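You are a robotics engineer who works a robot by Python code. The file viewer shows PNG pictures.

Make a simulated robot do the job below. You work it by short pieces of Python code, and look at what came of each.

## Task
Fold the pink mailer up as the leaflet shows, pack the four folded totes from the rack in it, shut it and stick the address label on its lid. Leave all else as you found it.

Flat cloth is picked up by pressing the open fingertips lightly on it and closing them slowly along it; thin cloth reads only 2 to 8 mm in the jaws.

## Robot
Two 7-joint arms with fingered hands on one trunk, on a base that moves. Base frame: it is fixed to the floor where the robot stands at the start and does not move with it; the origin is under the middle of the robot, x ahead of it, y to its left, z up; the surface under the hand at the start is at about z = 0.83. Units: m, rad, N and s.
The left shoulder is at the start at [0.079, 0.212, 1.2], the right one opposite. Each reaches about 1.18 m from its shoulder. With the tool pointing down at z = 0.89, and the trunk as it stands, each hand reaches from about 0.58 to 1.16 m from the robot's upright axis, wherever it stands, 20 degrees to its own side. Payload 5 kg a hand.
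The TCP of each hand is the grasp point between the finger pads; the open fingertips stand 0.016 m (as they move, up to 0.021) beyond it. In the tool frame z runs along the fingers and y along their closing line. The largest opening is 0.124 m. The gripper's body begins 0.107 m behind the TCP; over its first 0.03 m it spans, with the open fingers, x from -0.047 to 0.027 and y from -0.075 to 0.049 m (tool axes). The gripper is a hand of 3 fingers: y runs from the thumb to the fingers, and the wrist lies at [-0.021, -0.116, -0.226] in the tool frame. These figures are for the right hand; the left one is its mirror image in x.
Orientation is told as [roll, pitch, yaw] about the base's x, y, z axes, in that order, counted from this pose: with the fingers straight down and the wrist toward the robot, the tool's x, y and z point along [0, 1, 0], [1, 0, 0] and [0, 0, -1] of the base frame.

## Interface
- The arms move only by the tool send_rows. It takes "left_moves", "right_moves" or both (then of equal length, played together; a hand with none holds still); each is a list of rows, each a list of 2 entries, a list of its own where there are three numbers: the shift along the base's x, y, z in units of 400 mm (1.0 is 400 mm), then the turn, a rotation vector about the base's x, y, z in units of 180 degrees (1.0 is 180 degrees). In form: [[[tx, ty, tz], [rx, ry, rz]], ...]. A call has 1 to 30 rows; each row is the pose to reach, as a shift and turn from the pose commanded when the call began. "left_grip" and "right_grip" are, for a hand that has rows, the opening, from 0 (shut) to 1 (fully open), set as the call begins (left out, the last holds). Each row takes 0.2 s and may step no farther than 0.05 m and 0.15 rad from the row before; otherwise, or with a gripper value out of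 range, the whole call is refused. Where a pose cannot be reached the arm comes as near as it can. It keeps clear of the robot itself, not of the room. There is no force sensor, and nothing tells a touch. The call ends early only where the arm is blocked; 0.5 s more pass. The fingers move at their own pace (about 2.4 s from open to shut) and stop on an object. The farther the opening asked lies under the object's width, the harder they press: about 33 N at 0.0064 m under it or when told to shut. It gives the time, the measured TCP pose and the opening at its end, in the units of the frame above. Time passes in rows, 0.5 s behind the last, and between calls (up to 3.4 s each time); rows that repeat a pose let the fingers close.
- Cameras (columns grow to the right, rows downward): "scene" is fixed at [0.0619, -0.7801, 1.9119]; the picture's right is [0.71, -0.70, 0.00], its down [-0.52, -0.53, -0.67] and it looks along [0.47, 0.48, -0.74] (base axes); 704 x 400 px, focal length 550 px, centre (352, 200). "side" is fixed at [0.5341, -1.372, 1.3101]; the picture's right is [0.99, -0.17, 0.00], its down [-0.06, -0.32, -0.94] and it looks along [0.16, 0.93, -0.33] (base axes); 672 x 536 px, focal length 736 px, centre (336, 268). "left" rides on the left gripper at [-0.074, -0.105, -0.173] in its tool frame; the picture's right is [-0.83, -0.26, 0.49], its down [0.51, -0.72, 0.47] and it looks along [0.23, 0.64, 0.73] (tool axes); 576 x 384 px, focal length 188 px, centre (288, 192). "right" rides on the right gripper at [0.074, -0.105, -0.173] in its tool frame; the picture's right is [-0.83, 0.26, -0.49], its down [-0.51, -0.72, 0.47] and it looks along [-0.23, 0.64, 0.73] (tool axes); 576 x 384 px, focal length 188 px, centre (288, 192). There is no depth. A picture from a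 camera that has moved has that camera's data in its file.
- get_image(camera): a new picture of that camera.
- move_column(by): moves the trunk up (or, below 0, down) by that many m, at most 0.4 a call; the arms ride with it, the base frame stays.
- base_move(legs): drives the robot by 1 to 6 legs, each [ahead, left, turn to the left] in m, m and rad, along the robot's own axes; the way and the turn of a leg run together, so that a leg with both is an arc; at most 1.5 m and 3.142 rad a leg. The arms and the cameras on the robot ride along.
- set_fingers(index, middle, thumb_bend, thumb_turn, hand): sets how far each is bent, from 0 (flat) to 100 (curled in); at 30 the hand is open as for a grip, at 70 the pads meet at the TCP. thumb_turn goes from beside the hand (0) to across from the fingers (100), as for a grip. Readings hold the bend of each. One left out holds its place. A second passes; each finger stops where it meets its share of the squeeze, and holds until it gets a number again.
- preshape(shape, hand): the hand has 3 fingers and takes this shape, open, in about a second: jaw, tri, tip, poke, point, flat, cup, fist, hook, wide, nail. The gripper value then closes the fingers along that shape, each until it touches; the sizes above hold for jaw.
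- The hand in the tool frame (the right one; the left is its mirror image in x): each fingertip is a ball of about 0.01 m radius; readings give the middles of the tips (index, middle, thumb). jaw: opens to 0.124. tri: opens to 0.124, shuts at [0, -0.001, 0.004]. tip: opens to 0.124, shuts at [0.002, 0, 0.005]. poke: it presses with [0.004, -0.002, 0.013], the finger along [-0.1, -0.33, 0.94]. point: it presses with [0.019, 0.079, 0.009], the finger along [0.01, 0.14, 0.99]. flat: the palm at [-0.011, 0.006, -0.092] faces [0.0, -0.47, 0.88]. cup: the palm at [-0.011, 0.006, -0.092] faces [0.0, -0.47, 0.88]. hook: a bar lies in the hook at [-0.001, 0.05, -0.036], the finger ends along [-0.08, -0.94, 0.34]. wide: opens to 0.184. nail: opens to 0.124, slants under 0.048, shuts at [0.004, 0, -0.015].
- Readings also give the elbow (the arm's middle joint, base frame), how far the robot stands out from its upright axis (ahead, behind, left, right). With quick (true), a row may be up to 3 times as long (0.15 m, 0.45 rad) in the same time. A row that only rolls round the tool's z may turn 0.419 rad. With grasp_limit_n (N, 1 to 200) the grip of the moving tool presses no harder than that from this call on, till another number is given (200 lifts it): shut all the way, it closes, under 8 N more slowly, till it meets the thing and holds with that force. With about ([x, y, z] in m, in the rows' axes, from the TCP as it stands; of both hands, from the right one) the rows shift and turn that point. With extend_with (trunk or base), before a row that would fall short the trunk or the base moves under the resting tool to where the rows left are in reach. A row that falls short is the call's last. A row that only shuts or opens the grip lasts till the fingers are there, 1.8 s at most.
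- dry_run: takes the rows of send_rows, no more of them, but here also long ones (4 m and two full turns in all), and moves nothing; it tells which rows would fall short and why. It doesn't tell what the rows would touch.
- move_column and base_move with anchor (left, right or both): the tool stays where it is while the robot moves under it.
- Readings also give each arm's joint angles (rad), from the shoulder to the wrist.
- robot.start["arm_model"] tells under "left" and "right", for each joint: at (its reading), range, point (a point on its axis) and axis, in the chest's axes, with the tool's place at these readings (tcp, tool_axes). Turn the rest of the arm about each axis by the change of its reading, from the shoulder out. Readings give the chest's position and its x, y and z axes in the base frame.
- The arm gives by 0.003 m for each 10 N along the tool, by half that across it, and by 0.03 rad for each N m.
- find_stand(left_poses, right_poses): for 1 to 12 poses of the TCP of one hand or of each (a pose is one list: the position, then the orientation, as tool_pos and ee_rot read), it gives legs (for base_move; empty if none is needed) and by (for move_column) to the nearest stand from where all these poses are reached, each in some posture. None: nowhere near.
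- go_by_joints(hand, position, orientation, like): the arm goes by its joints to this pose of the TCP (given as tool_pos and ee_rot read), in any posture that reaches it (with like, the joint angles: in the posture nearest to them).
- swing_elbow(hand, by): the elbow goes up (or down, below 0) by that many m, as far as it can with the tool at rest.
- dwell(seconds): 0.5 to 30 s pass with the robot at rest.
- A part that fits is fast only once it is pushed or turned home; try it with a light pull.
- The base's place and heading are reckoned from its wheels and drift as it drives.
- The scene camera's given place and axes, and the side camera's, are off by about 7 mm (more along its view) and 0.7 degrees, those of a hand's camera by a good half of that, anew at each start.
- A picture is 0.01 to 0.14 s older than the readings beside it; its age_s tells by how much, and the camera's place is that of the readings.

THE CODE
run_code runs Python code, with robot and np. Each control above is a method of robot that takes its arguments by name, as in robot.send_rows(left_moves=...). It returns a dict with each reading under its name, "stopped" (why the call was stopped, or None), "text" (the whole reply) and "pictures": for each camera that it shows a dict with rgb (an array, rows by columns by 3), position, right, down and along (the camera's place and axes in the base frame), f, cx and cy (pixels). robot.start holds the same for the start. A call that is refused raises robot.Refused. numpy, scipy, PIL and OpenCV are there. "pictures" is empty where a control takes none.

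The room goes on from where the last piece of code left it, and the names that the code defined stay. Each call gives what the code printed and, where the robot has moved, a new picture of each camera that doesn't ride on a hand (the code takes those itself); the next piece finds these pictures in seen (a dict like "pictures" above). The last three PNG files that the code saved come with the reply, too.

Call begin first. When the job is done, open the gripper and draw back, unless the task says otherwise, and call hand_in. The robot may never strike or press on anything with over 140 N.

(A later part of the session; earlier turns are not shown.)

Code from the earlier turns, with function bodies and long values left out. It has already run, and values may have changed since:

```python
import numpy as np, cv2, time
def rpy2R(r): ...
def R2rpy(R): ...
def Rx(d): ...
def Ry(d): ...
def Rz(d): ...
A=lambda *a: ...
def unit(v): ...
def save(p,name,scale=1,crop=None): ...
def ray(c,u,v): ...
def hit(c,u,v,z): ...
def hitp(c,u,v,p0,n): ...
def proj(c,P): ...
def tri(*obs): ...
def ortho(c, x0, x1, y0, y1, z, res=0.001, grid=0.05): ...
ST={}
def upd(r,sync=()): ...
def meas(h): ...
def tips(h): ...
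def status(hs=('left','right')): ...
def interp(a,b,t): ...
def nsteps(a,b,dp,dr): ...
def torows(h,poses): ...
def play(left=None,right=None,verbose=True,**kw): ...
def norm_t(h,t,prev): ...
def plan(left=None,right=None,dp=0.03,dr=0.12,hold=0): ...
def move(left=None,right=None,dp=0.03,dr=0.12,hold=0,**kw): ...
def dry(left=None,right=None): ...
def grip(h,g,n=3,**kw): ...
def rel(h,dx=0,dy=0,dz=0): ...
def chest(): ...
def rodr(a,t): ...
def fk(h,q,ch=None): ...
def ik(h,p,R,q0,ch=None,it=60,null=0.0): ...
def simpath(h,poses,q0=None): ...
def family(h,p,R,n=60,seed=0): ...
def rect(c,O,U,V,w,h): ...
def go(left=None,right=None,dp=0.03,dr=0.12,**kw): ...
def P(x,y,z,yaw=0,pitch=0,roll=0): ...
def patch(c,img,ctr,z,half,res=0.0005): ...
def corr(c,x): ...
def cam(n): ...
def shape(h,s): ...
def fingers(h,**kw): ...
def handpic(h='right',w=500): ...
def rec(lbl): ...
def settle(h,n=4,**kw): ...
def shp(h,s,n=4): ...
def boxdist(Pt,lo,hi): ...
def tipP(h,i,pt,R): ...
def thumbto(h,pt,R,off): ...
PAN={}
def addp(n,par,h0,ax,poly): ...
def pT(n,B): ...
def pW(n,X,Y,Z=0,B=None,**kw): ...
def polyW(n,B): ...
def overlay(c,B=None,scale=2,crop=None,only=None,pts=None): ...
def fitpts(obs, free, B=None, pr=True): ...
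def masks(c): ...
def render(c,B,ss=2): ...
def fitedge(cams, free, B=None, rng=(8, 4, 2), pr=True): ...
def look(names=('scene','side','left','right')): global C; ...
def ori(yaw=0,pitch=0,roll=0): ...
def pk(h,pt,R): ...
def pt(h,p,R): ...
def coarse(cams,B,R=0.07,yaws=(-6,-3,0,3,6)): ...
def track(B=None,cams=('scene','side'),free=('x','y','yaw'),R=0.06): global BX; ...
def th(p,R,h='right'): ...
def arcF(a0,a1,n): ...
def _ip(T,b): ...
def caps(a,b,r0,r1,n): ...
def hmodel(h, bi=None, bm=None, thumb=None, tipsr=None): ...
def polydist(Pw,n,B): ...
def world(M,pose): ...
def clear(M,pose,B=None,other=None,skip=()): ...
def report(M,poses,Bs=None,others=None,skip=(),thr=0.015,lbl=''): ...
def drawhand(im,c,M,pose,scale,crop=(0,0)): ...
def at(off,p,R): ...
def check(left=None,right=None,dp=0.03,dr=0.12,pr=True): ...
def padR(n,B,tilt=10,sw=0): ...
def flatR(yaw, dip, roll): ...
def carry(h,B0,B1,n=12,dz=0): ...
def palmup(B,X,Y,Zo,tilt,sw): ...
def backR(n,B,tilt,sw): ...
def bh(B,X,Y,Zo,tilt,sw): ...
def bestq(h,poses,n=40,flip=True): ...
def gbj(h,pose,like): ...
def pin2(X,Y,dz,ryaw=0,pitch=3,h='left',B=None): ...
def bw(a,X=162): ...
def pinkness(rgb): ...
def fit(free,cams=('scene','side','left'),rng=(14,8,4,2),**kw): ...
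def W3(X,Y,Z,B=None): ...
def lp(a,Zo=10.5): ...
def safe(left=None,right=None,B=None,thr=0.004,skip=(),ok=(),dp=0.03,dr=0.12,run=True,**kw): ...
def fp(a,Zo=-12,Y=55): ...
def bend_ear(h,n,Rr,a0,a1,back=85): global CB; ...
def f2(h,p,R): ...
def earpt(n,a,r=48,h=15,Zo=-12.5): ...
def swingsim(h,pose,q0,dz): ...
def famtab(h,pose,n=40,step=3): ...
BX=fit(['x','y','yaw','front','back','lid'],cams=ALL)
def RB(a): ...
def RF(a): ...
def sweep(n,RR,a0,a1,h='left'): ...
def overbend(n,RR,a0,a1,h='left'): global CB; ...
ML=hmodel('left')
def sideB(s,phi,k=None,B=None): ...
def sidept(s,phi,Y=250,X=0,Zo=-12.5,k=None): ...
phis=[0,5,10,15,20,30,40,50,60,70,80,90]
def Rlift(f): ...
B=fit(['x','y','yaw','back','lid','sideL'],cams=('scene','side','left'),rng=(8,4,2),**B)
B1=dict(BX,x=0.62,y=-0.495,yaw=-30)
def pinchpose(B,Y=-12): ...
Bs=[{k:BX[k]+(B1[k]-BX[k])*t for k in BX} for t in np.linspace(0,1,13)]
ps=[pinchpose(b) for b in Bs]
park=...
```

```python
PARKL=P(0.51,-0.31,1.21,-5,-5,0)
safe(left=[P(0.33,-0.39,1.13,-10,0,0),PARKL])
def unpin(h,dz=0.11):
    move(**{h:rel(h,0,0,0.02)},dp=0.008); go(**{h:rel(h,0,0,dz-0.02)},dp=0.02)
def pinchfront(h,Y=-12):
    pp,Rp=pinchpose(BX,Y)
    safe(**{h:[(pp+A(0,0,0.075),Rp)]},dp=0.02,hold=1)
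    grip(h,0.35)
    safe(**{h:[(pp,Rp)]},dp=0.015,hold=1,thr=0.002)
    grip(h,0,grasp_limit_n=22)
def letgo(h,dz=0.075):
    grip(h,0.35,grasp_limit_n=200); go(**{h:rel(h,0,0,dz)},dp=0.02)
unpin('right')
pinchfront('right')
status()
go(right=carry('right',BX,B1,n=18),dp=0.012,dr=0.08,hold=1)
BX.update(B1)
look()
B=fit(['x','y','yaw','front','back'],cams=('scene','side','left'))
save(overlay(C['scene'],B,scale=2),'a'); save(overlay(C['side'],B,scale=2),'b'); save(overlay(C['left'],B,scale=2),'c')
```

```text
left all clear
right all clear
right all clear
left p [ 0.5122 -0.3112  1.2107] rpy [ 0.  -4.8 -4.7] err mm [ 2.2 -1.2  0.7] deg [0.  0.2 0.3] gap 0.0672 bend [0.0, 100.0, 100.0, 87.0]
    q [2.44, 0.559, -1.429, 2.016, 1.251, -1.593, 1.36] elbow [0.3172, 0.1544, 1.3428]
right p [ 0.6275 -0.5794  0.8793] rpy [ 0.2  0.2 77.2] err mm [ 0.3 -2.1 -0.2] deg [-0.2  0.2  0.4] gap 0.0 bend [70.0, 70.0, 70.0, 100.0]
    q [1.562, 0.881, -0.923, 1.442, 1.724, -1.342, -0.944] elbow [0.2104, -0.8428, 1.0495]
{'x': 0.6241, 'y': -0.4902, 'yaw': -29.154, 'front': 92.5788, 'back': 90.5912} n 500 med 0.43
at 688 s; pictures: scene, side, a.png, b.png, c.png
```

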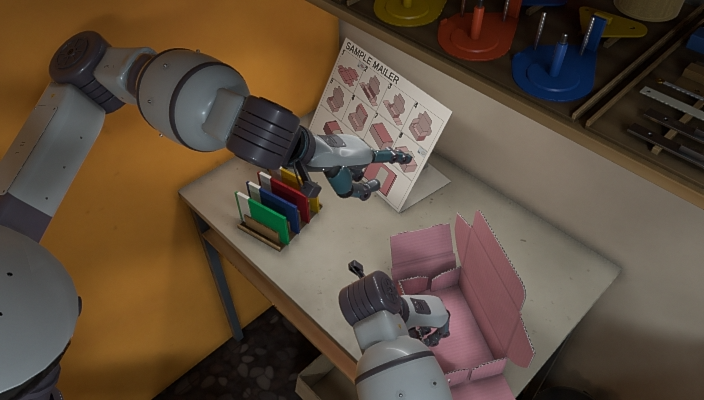

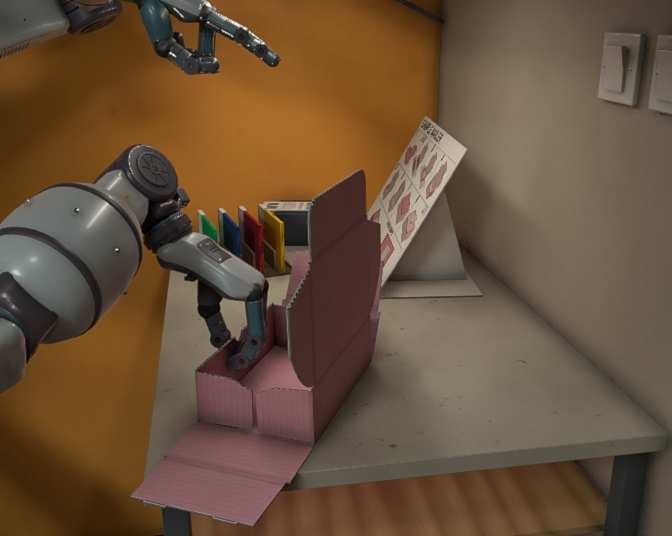

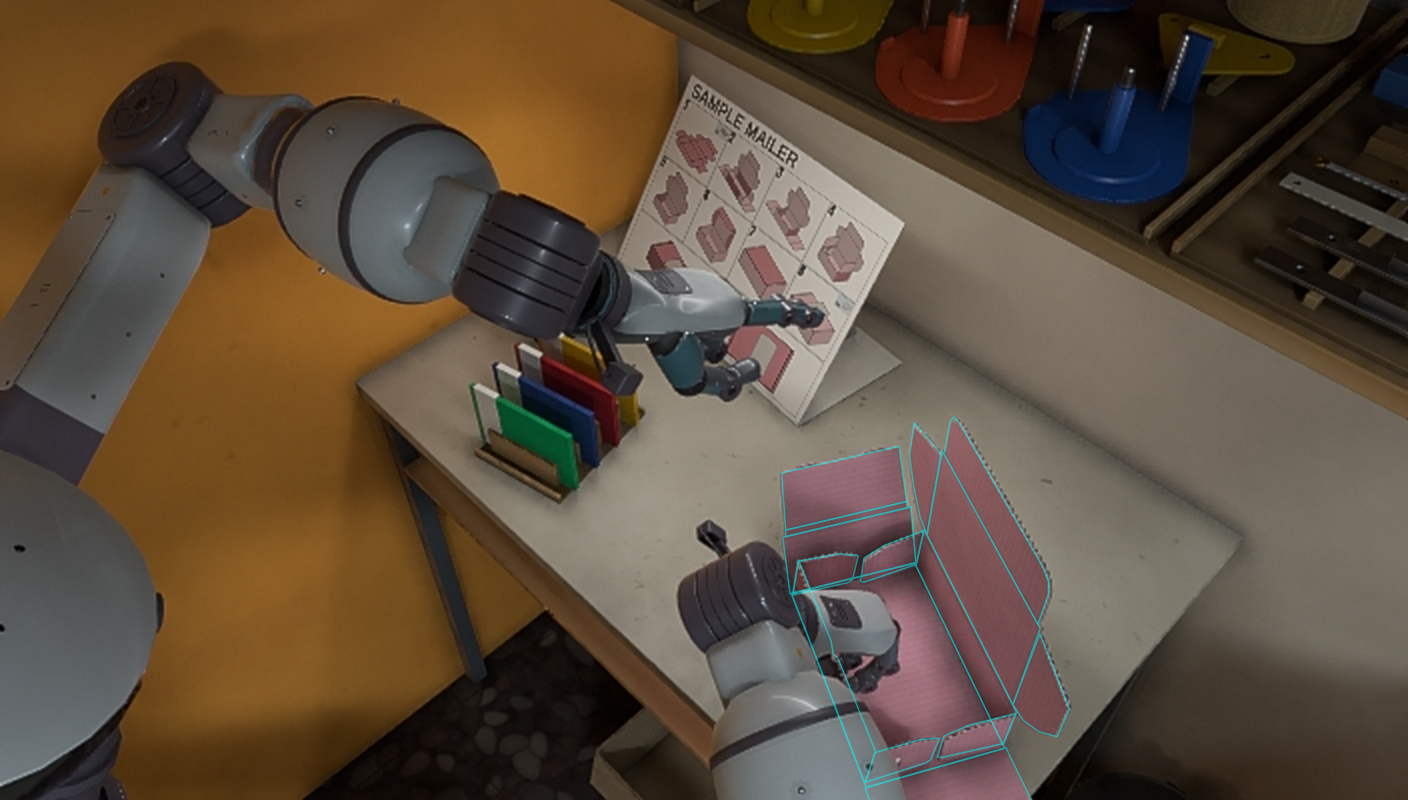

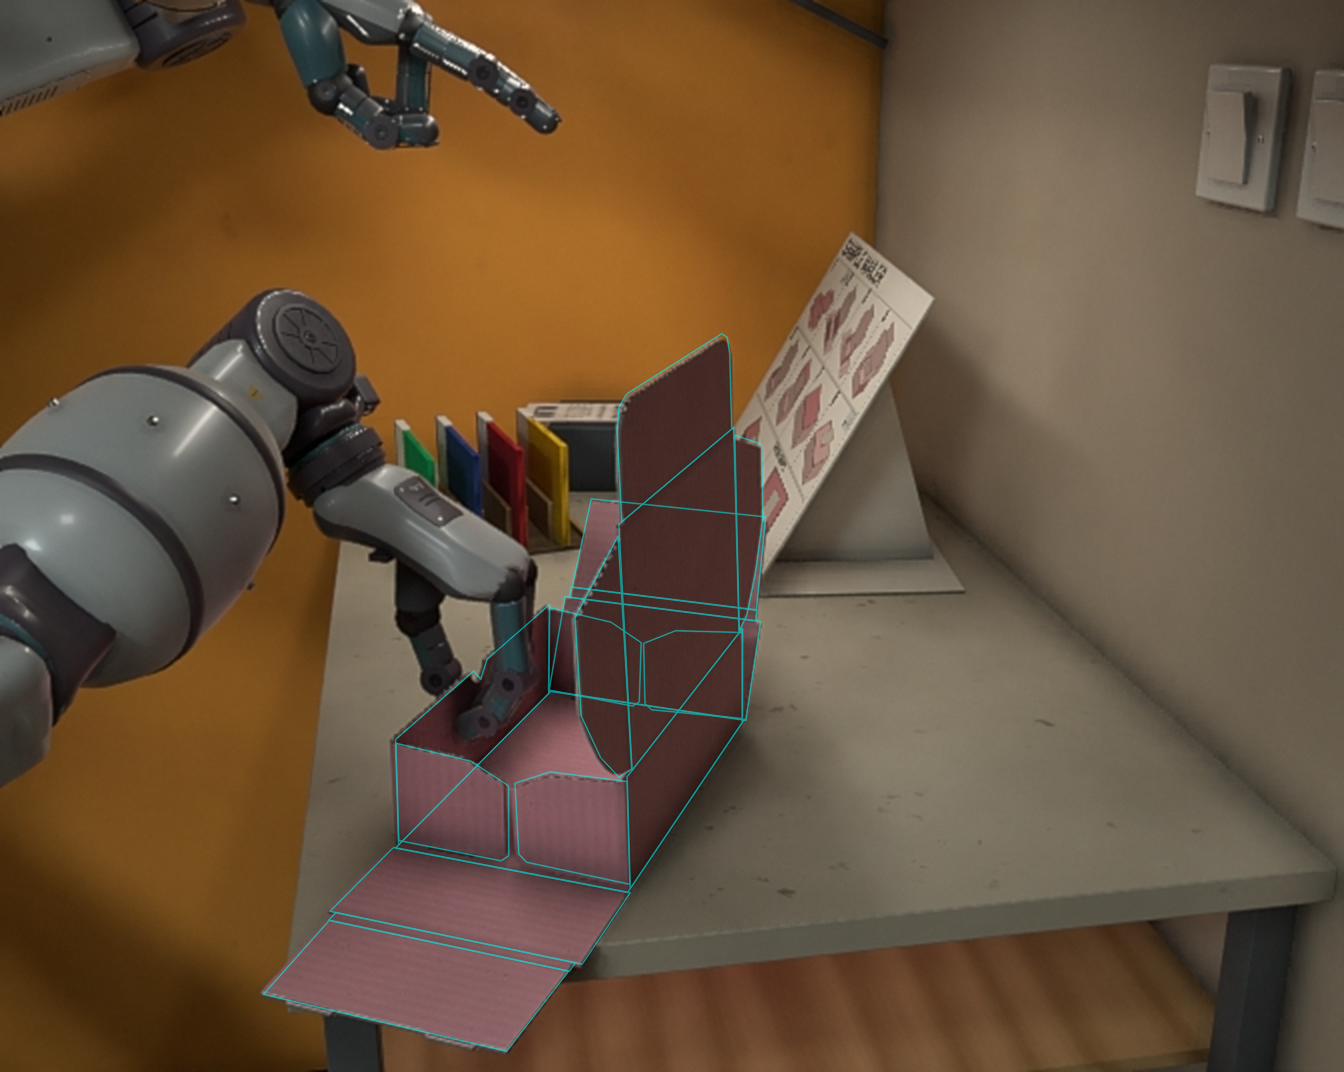

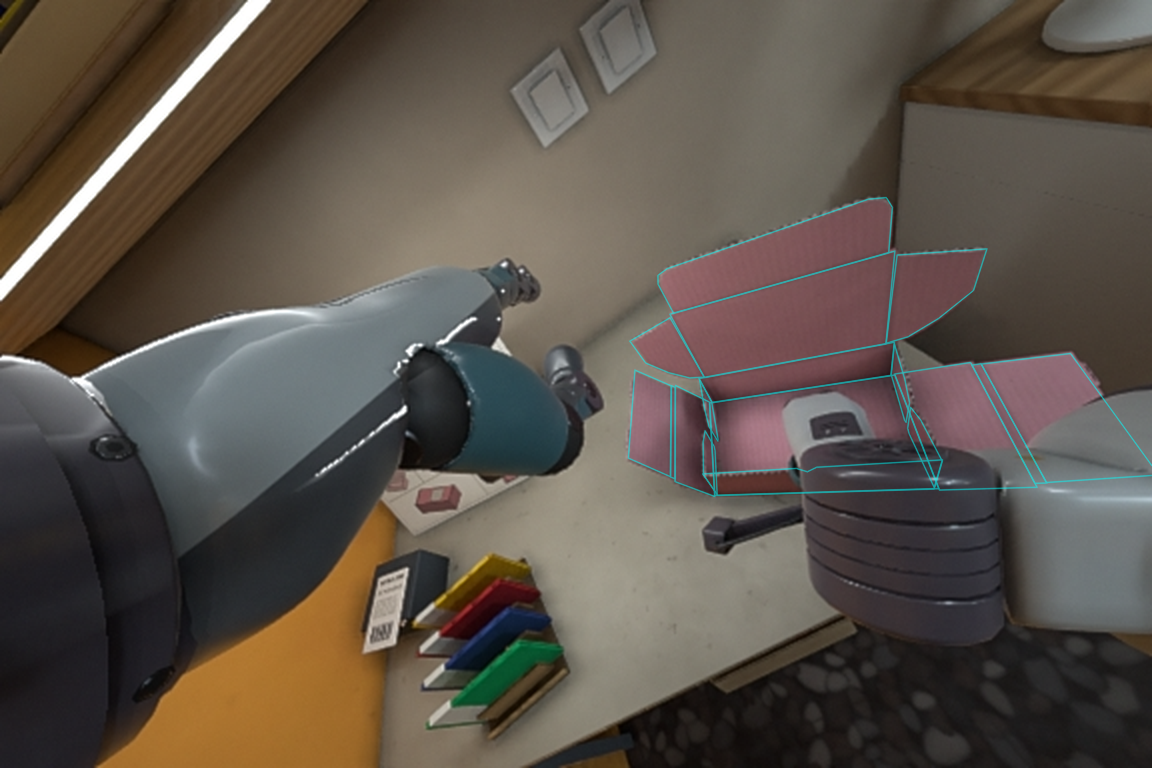

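```python
BX.update(B); BX['front']=91.5
letgo('right',0.10)
Rr=ori(BX['yaw']+80,0)
outR=[(W3(-110,-120,190),ori(BX['yaw']+30,0)),(W3(-40,-330,150),Rr)]
safe(right=outR)
shp('right','point'); settle('right',index=0)
print(ST['right_fingertips'])
shp('left','jaw'); grip('left',1)
status()
look()
B=fit(['x','y','yaw','front','back'],cams=('scene','side','left','right'))
for ry in (0,10,20):
    print(ry); safe(left=[pin2(0,25,0.13,ry,7,'left',B),pin2(0,25,0.008,ry,7,'left',B)],B=B,run=False,thr=-1)
```

```text
right all clear
[[0.0159, 0.1189, -0.0301], [-0.0137, -0.0088, -0.0699], [0.0231, 0.0366, -0.0326]]
left p [ 0.509  -0.3084  1.2118] rpy [ 0.  -4.9 -4.7] err mm [-1.   1.6  1.8] deg [0.  0.1 0.3] gap 0.1169 bend [30.0, 30.0, 34.0, 97.0]
    q [2.44, 0.56, -1.428, 2.021, 1.251, -1.595, 1.363] elbow [0.3189, 0.153, 1.344]
right p [ 0.4303 -0.7582  0.9816] rpy [ 0.2  0.  51. ] err mm [ 1.9  0.7 -0.4] deg [0.1 0.2 0.1] gap 0.0674 bend [0.0, 100.0, 99.0, 86.0]
    q [1.395, 1.593, -0.855, 1.92, 1.972, -1.047, -0.663] elbow [-0.0582, -0.9716, 1.2038]
{'x': 0.6229, 'y': -0.4915, 'yaw': -29.1342, 'front': 93.09, 'back': 91.0149} n 824 med 0.4
0
left base 8(mtip@33); table 10(mtip@33)
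left maxerr 0.0000 qend [ 2.01  0.32 -1.67  1.68  1.04 -1.14  0.99] margin [0.56 0.72 0.9  0.51 1.63 0.46 1.67] 
   elbow min [0.33 0.05 1.15] max [0.39 0.15 1.33] wrist end [ 0.51 -0.38  1.1 ] rack 0.122 table 0.186 shelf 0.113
10
left base 8(mtip@33); table 10(mtip@33)
left maxerr 0.0000 qend [ 2.03  0.27 -1.69  1.68  1.   -1.22  1.2 ] margin [0.56 0.68 0.88 0.51 1.63 0.44 1.65] 
   elbow min [0.33 0.03 1.16] max [0.39 0.14 1.33] wrist end [ 0.49 -0.4   1.1 ] rack 0.131 table 0.186 shelf 0.119
20
left base 8(mtip@34); table 10(mtip@34)
left maxerr 0.0000 qend [ 2.04  0.22 -1.7   1.66  0.98 -1.31  1.4 ] margin [0.56 0.63 0.86 0.51 1.63 0.43 1.6 ] 
   elbow min [0.33 0.   1.17] max [0.39 0.14 1.33] wrist end [ 0.48 -0.43  1.1 ] rack 0.138 table 0.186 shelf 0.124
at 708 s; pictures: scene, side
```

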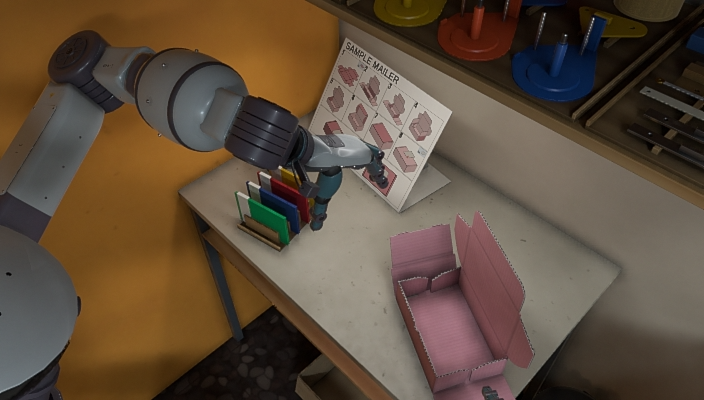

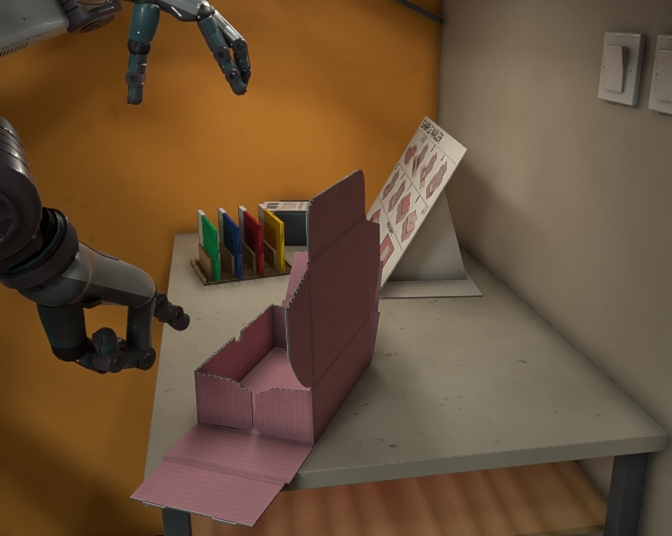

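```python
BX.update(B); BX['front']=92
safe(left=[pin2(0,25,0.13,5,7,'left'),pin2(0,25,0.008,5,7,'left')])
move(left=pin2(0,25,-0.007,5,7,'left'),dp=0.005,hold=1)
ML=hmodel('left'); MR=hmodel('right')
for ry,pit,X in ((70,-14,8),(80,-14,8)):
    Rs=ori(BX['yaw']+ry,pit); print('==',ry,pit)
    app=[pt('right',W3(X,-298,60),Rs),pt('right',W3(X,-298,-32),Rs),pt('right',W3(X,-252,-32),Rs)]
    ps=[pt('right',sidept('R',f,X=X,k=min(6,f/2)),ori(BX['yaw']+ry,np.interp(f,[0,20,60],[pit,pit,-4]))) for f in phis]
    report(MR,plan(None,app,0.012,0.08)['right'],BX,others=(ML,meas('left')),thr=0.02,lbl='app')
    report(MR,ps,[sideB('R',f,min(6,f/2)) for f in phis],others=(ML,meas('left')),skip=('itip',),thr=0.03,lbl='lift')
    print(check(right=app+ps)); Q,E,W,err=simpath('right',plan(None,app,0.03,0.12)['right']); print(E[-1],W[-1])
look(); save(C['left'],'a',2); save(C['right'],'b',2)
```

```text
left base 8(mtip@33); table 10(mtip@33)
== 70 -14
app innerR 9(i2@26)
lift innerR -10(i2@0)
right maxerr 0.0002 qend [ 1.48  1.45 -1.02  1.95  1.68 -0.85 -0.31] margin [1.48 0.86 1.2  0.56 0.12 1.08 1.4 ] 
   elbow min [-0.09 -0.97  1.16] max [ 0.   -0.96  1.23] wrist end [ 0.41 -0.79  1.14] rack 0.668 table 0.205 shelf 0.255
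   counter 0.067
True
[-0.047  -0.9705  1.1712] [ 0.3237 -0.9243  0.9331]
== 80 -14
app innerR 10(i2@26)
lift innerR -10(i2@0)
right maxerr 0.0002 qend [ 1.52  1.39 -1.03  1.83  1.85 -0.95 -0.61] margin [1.45 0.91 1.35 0.61 0.2  1.06 1.36] 
   elbow min [-0.07 -0.97  1.15] max [ 0.02 -0.96  1.22] wrist end [ 0.44 -0.82  1.14] rack 0.689 table 0.217 shelf 0.234
   counter 0.019
False
[-0.0247 -0.9665  1.1476] [ 0.3628 -0.9529  0.9331]
at 718 s; pictures: scene, side, a.png, b.png
```

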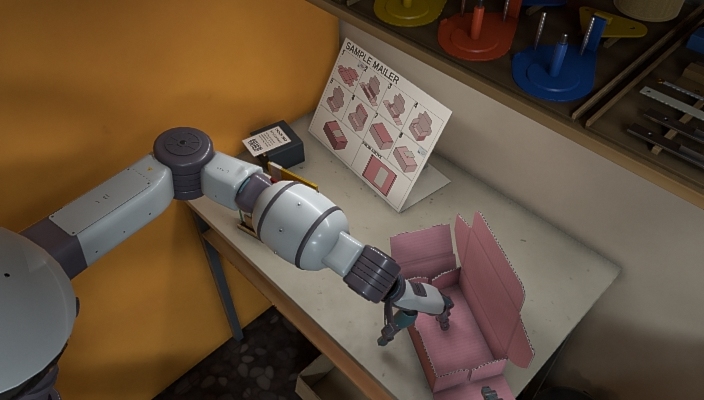

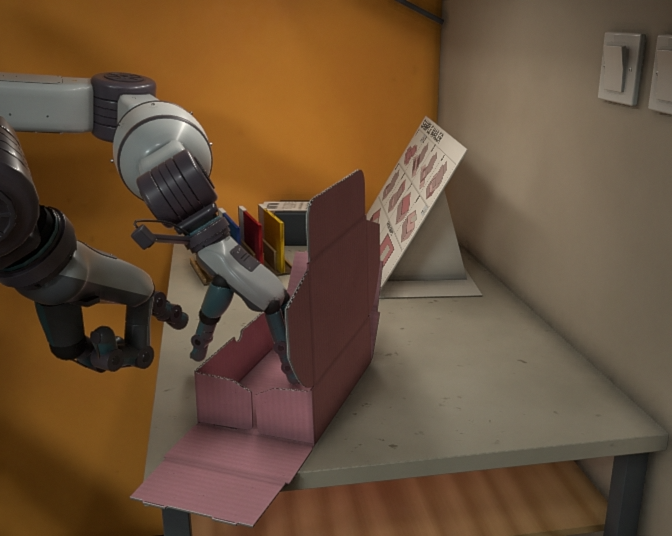

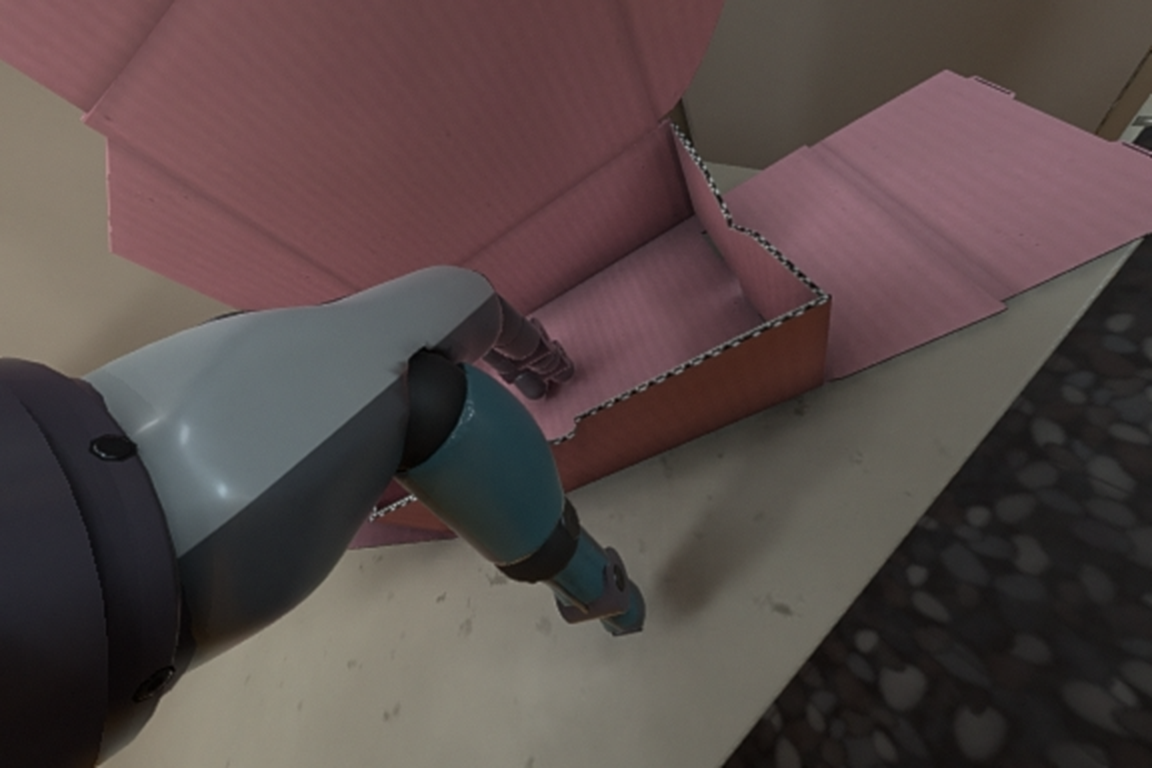

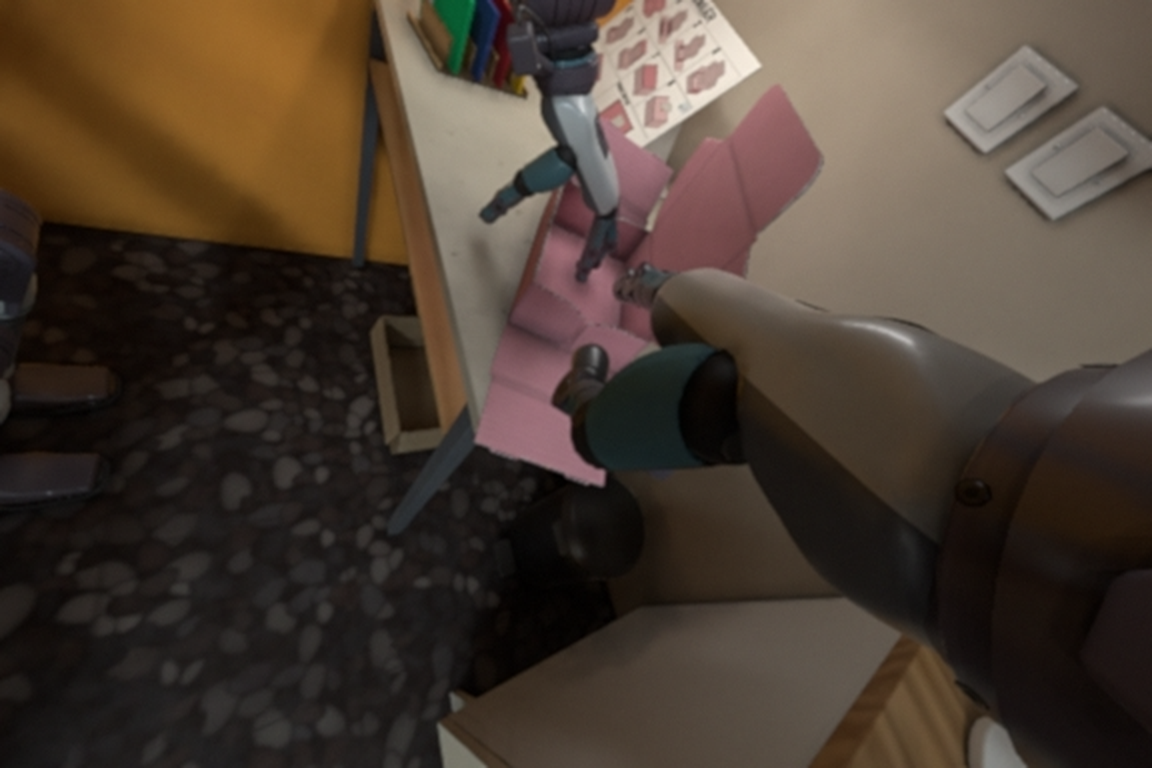

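```python
ry,pit,X=70,-14,8
Rs=ori(BX['yaw']+ry,pit)
app=[pt('right',W3(X,-298,60),Rs),pt('right',W3(X,-298,-34),Rs),pt('right',W3(X,-252,-34),Rs)]
print(dry(right=app)['text'][:200])
safe(right=app,dp=0.018,hold=1)
status()
def RliftR(f): return ori(BX['yaw']+np.interp(f,[0,60],[70,80]),np.interp(f,[0,20,60],[-14,-14,-4]))
go(right=[pt('right',sidept('R',f,X=4,k=min(6,f/2)),RliftR(f)) for f in (0,5,10,15,20,30,40,50,58)],dp=0.011,hold=1)
look(); B=sideB('R',58,6)
B=fit(['x','y','yaw','back','lid'],cams=('scene','side','left'),**B)
save(overlay(C['side'],B,scale=3,crop=(100,250,400,520)),'b'); save(overlay(C['left'],B,scale=2),'c')
```

```text
every row is in reach
right fingertips at the last pose, as now bent (base frame): [[0.508, -0.716, 0.797], [0.427, -0.827, 0.806], [0.443, -0.764, 0.781]]
right innerR 11(i2@26)
left p [ 0.5676 -0.4445  0.856 ] rpy [  0.3   5.2 -24.1] err mm [-1.3 -0.3  8. ] deg [-0.4 -1.8  0. ] gap 0.1175 bend [30.0, 30.0, 34.0, 97.0]
    q [2.014, 0.305, -1.681, 1.703, 0.967, -1.175, 1.122] elbow [0.3865, 0.0402, 1.1465]
right p [ 0.4363 -0.8004  0.7384] rpy [  0.1 -13.7  41. ] err mm [ 0.3 -1.4 -1.8] deg [-0.2  0.3  0.1] gap 0.0674 bend [0.0, 100.0, 99.0, 86.0]
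    q [1.292, 1.553, -1.325, 1.737, 2.564, -0.428, -1.408] elbow [-0.0438, -0.9692, 1.1649]
{'x': 0.6238, 'y': -0.4911, 'yaw': -29.2533, 'back': 91.7379, 'lid': 0.2981} n 491 med 0.47
at 733 s; pictures: scene, side, b.png, c.png
```

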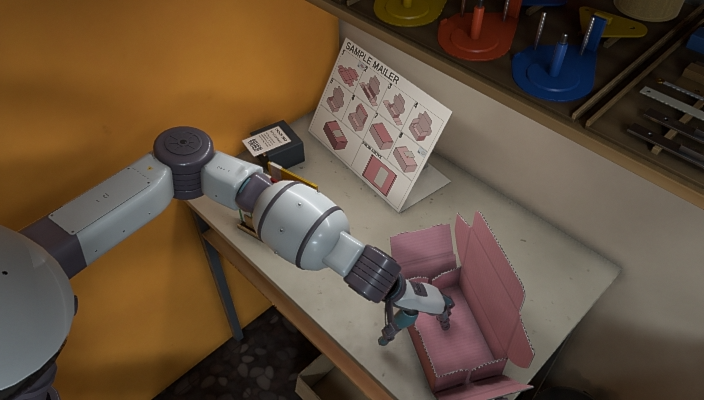

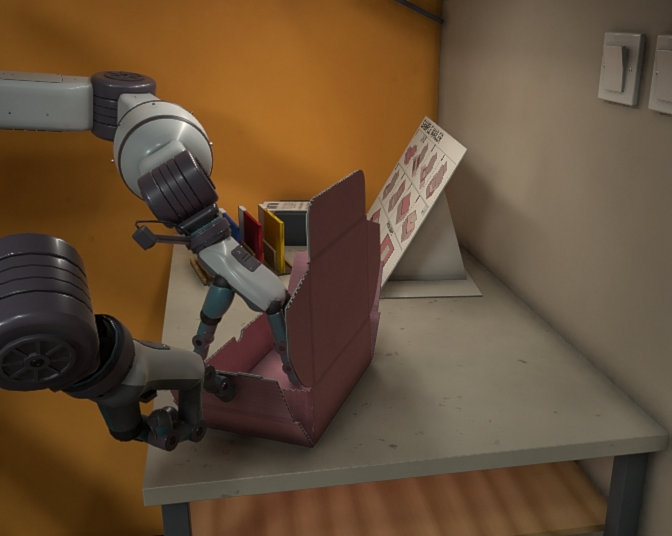

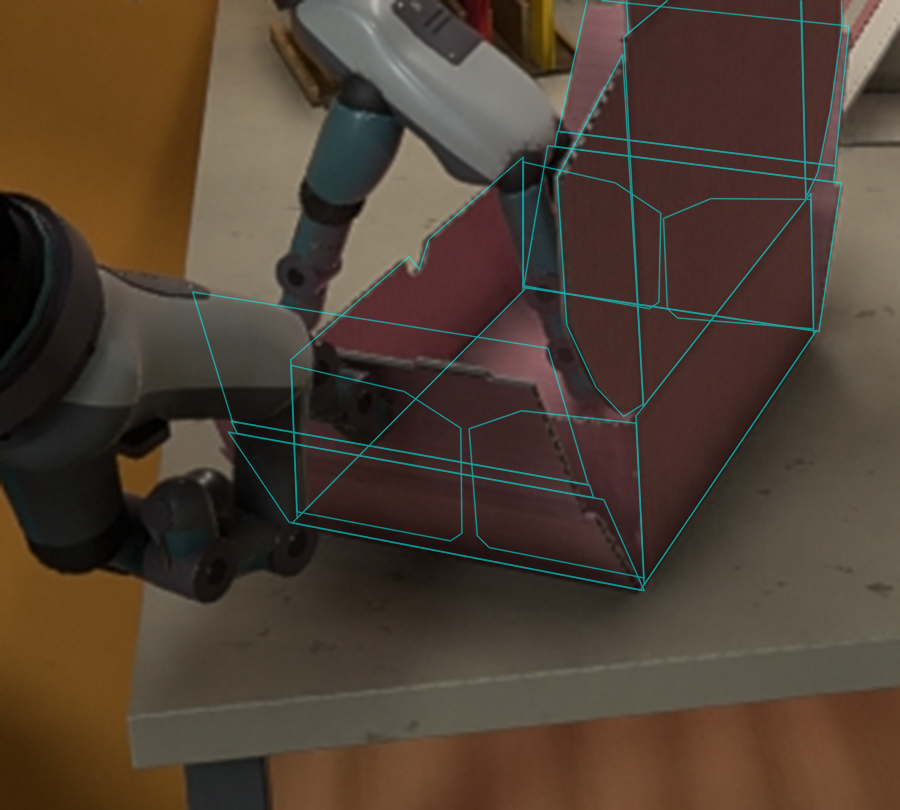

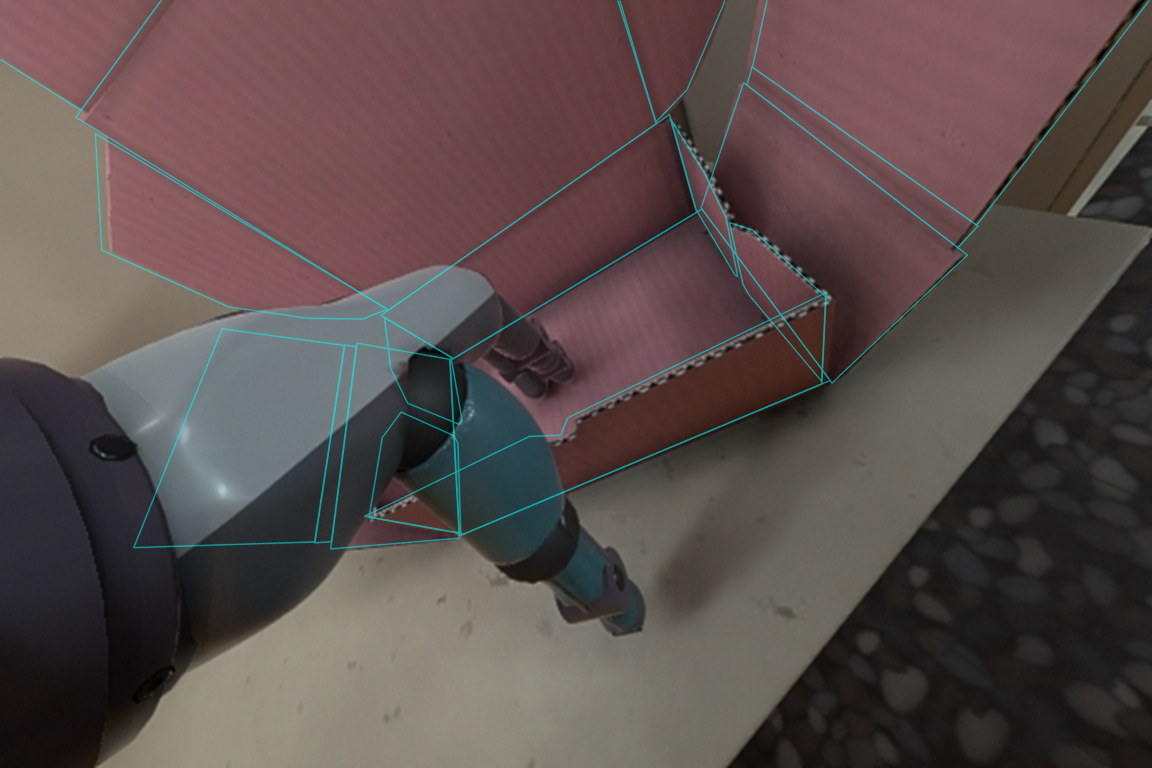

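```python
BX.update({k:B[k] for k in ('x','y','yaw')})
go(right=[pt('right',sidept('R',f,X=2,k=7,Y=249),RliftR(f)) for f in (62,66,70,74,78)],dp=0.006,hold=1)
status(); print(ST['right_fingertips'])
look(); B=sideB('R',72,7)
save(overlay(C['side'],B,scale=3,crop=(100,250,400,520)),'b'); save(overlay(C['left'],B,scale=2),'c'); save(C['scene'],'a',6,(420,300,560,400))
```

```text
left p [ 0.5678 -0.4445  0.8551] rpy [  0.3   5.1 -24.1] err mm [-1.1 -0.3  7.1] deg [-0.5 -1.9 -0. ] gap 0.1175 bend [30.0, 30.0, 34.0, 97.0]
    q [1.998, 0.302, -1.688, 1.698, 0.956, -1.164, 1.127] elbow [0.3839, 0.0383, 1.1515]
right p [ 0.4953 -0.7202  0.9223] rpy [ 0.3 -3.8 50.6] err mm [ 2.  -0.1 -0.4] deg [ 0.   0.4 -0.1] gap 0.0764 bend [0.0, 100.0, 99.0, 86.0]
    q [1.459, 1.433, -1.0, 1.827, 1.894, -0.934, -0.66] elbow [0.0055, -0.9614, 1.1564]
[[0.0149, 0.1274, -0.0422], [-0.0137, -0.0088, -0.0699], [0.0231, 0.0366, -0.0326]]
at 739 s; pictures: scene, side, b.png, c.png, a.png
```

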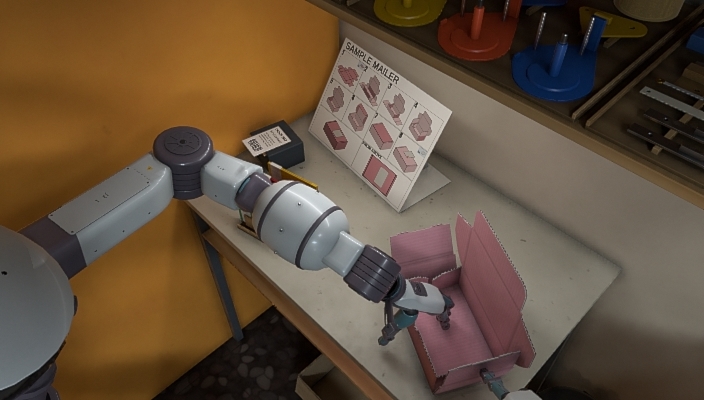

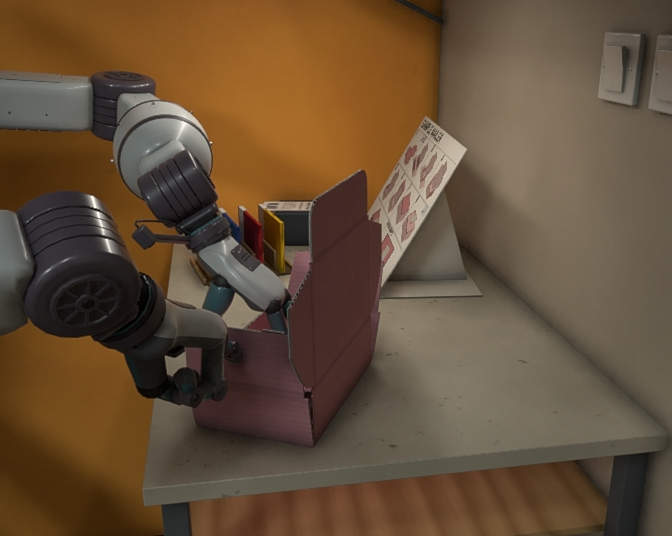

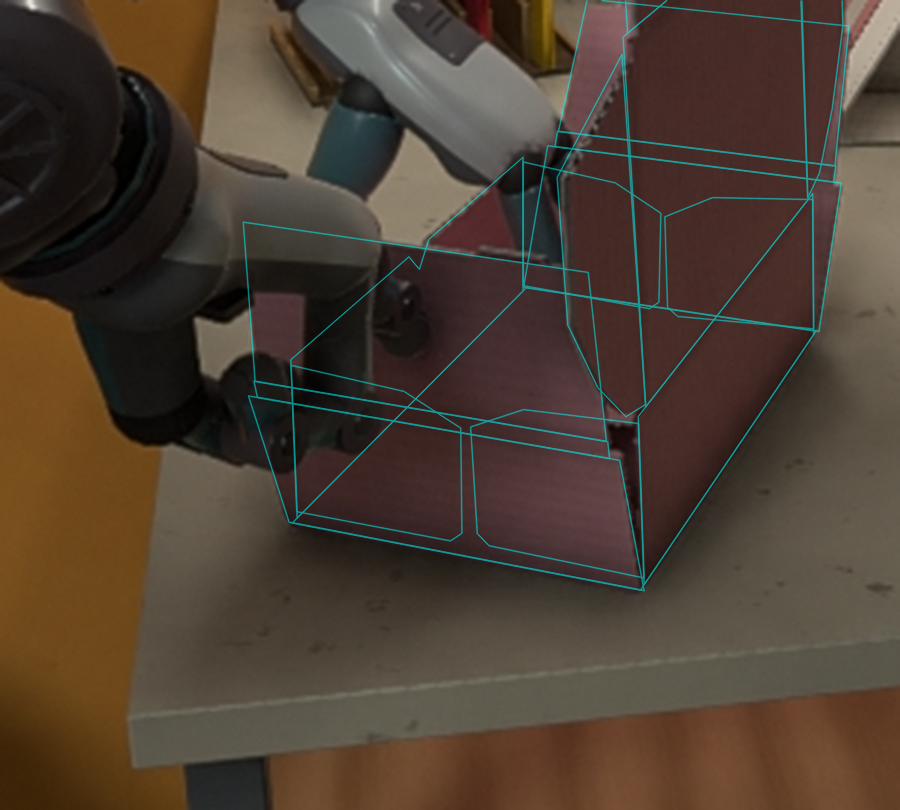

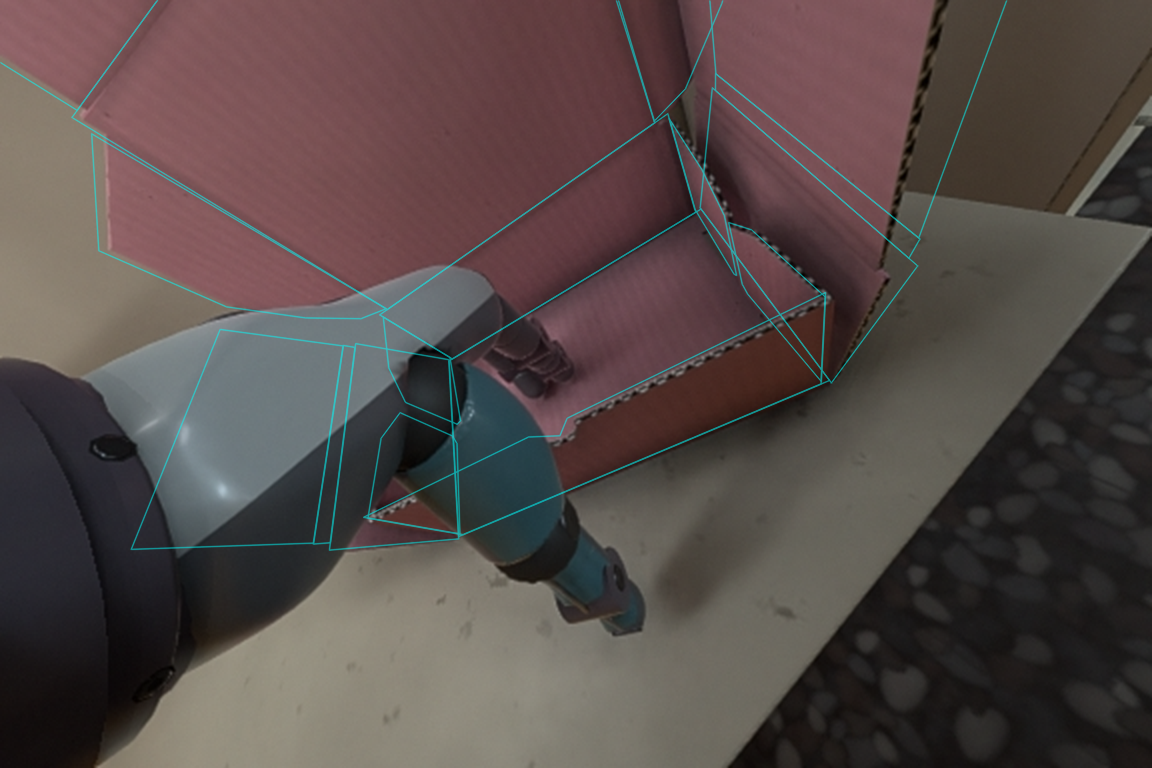

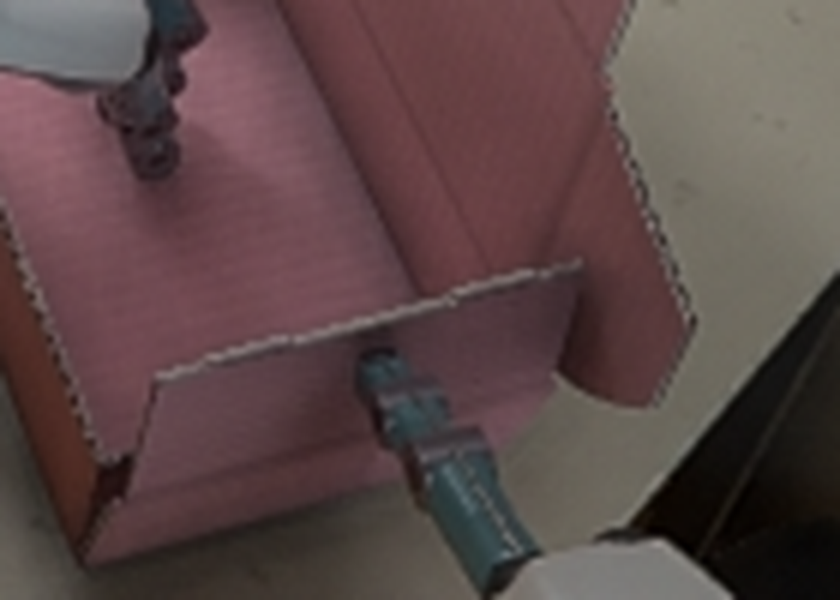

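```python
go(right=[pt('right',sidept('R',f,X=2,k=k,Y=Y),RliftR(f)) for f,k,Y in ((80,7,244),(84,8,241),(88,8,240),(90,8,240))],dp=0.005,hold=1)
print(ST['right_fingertips'])
look(); B=sideB('R',90,7)
save(overlay(C['left'],B,scale=2),'c'); save(C['scene'],'a',6,(420,300,560,400))
```

```text
[[0.0214, 0.1206, -0.0333], [-0.0137, -0.0088, -0.0699], [0.0231, 0.0366, -0.0326]]
at 745 s; pictures: scene, side, c.png, a.png
```

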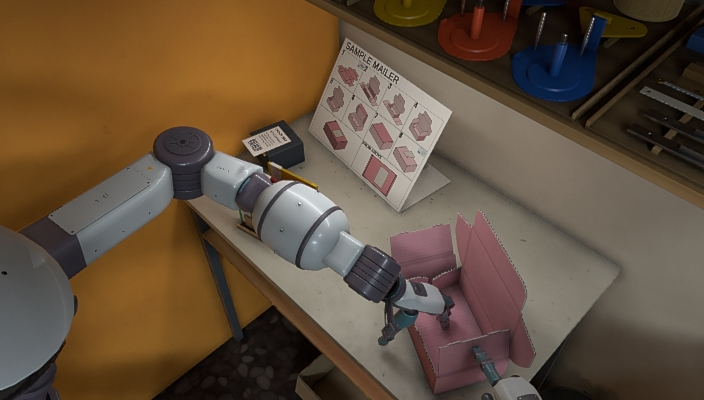

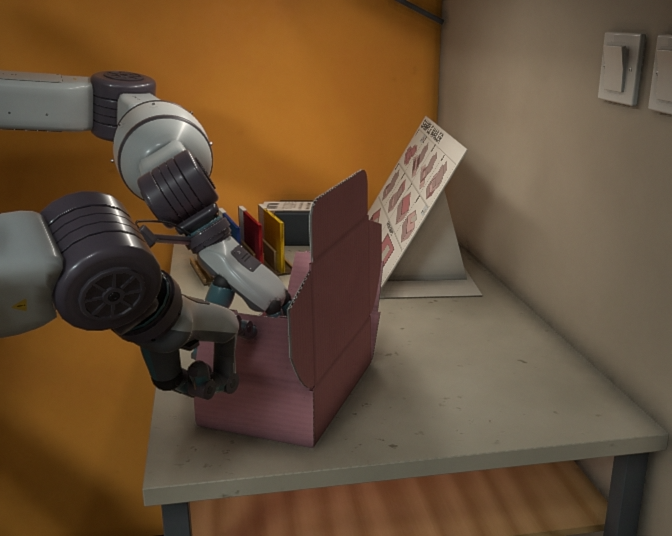

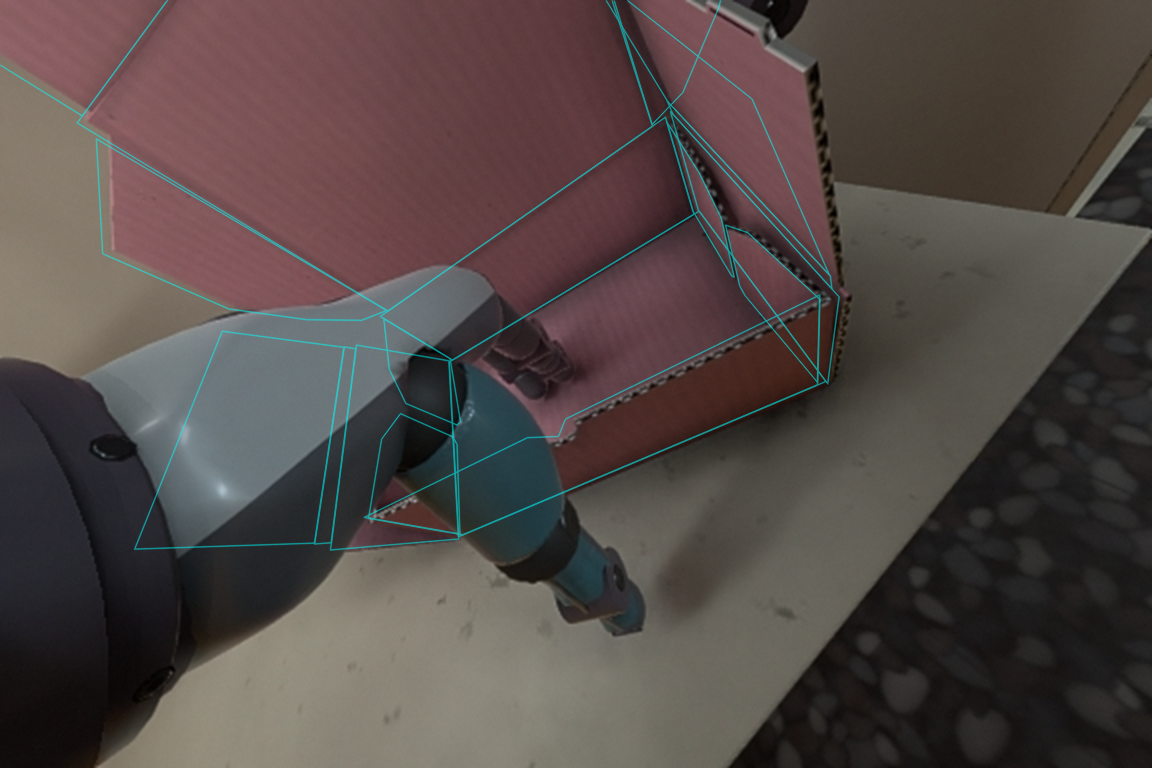

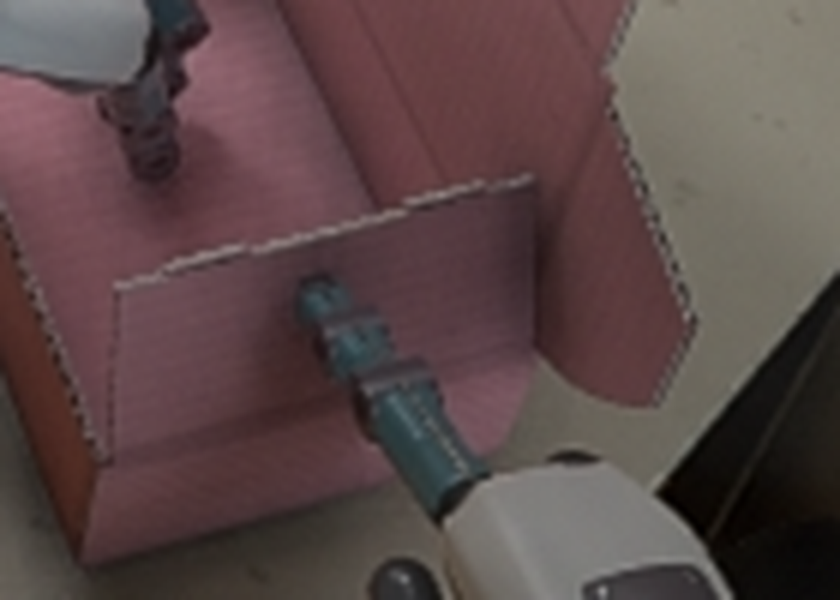

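```python
go(right=[pt('right',sidept('R',f,X=2,k=k,Y=244),RliftR(f)) for f,k in ((82,7),(72,5),(62,2),(54,0))]+[pt('right',sidept('R',52,X=2,k=0,Y=255,Zo=-30),RliftR(60))],dp=0.012,hold=1)
go(right=[(W3(0,-290,150),ori(BX['yaw']+88,0))],dp=0.02)
shp('right','jaw')
JAW={}
for g in (1,0.8,0.6,0.45,0.3,0.15,0.05,0.55):
    grip('right',g); JAW[g]=(np.array(ST['right_fingertips']),list(ST['right_bend']),ST['right_finger_gap']); print(g,JAW[g][0].round(4).tolist(),JAW[g][1:])
look(); B=fit(['x','y','yaw','back','lid','front','sideR'],cams=('scene','side','right'),rng=(8,4,2),**sideB('R',60,0))
save(overlay(C['side'],B,scale=3,crop=(100,250,400,520)),'b'); save(overlay(C['left'],B,scale=2),'c'); save(overlay(C['right'],B,scale=2),'a')
```

```text
1 [[0.0086, 0.0701, 0.0042], [-0.0153, 0.0724, 0.0056], [0.0001, -0.0718, 0.002]] ([30.0, 30.0, 33.0, 97.0], 0.119)
0.8 [[0.0089, 0.059, 0.0056], [-0.0148, 0.0594, 0.0046], [0.0, -0.0596, 0.0032]] ([38.0, 38.0, 39.0, 99.0], 0.0975)
0.6 [[0.0083, 0.0465, 0.0046], [-0.0149, 0.0466, 0.0057], [0.0003, -0.0479, 0.0043]] ([46.0, 46.0, 46.0, 100.0], 0.0734)
0.45 [[0.0084, 0.0385, 0.0046], [-0.0152, 0.0369, 0.0047], [-0.0002, -0.0386, 0.0037]] ([52.0, 52.0, 52.0, 100.0], 0.0562)
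0.3 [[0.0088, 0.0278, 0.0048], [-0.0155, 0.0278, 0.005], [0.0001, -0.0291, 0.0027]] ([58.0, 58.0, 58.0, 100.0], 0.0367)
0.15 [[0.008, 0.0185, 0.0045], [-0.0152, 0.0189, 0.0048], [0.0008, -0.0205, 0.0043]] ([64.0, 64.0, 65.0, 100.0], 0.0173)
0.05 [[0.0085, 0.0123, 0.0044], [-0.0147, 0.012, 0.0058], [0.0004, -0.014, 0.0027]] ([69.0, 68.0, 68.0, 100.0], 0.0075)
0.55 [[0.0082, 0.0426, 0.0044], [-0.0154, 0.0435, 0.0046], [-0.0008, -0.044, 0.0032]] ([49.0, 48.0, 51.0, 100.0], 0.0651)
{'x': 0.623, 'y': -0.4931, 'yaw': -29.3499, 'back': 91.9635, 'lid': -0.8377, 'front': 92.4724, 'sideR': 67.33} n 585 med 0.45
at 771 s; pictures: scene, side, b.png, c.png, a.png
```

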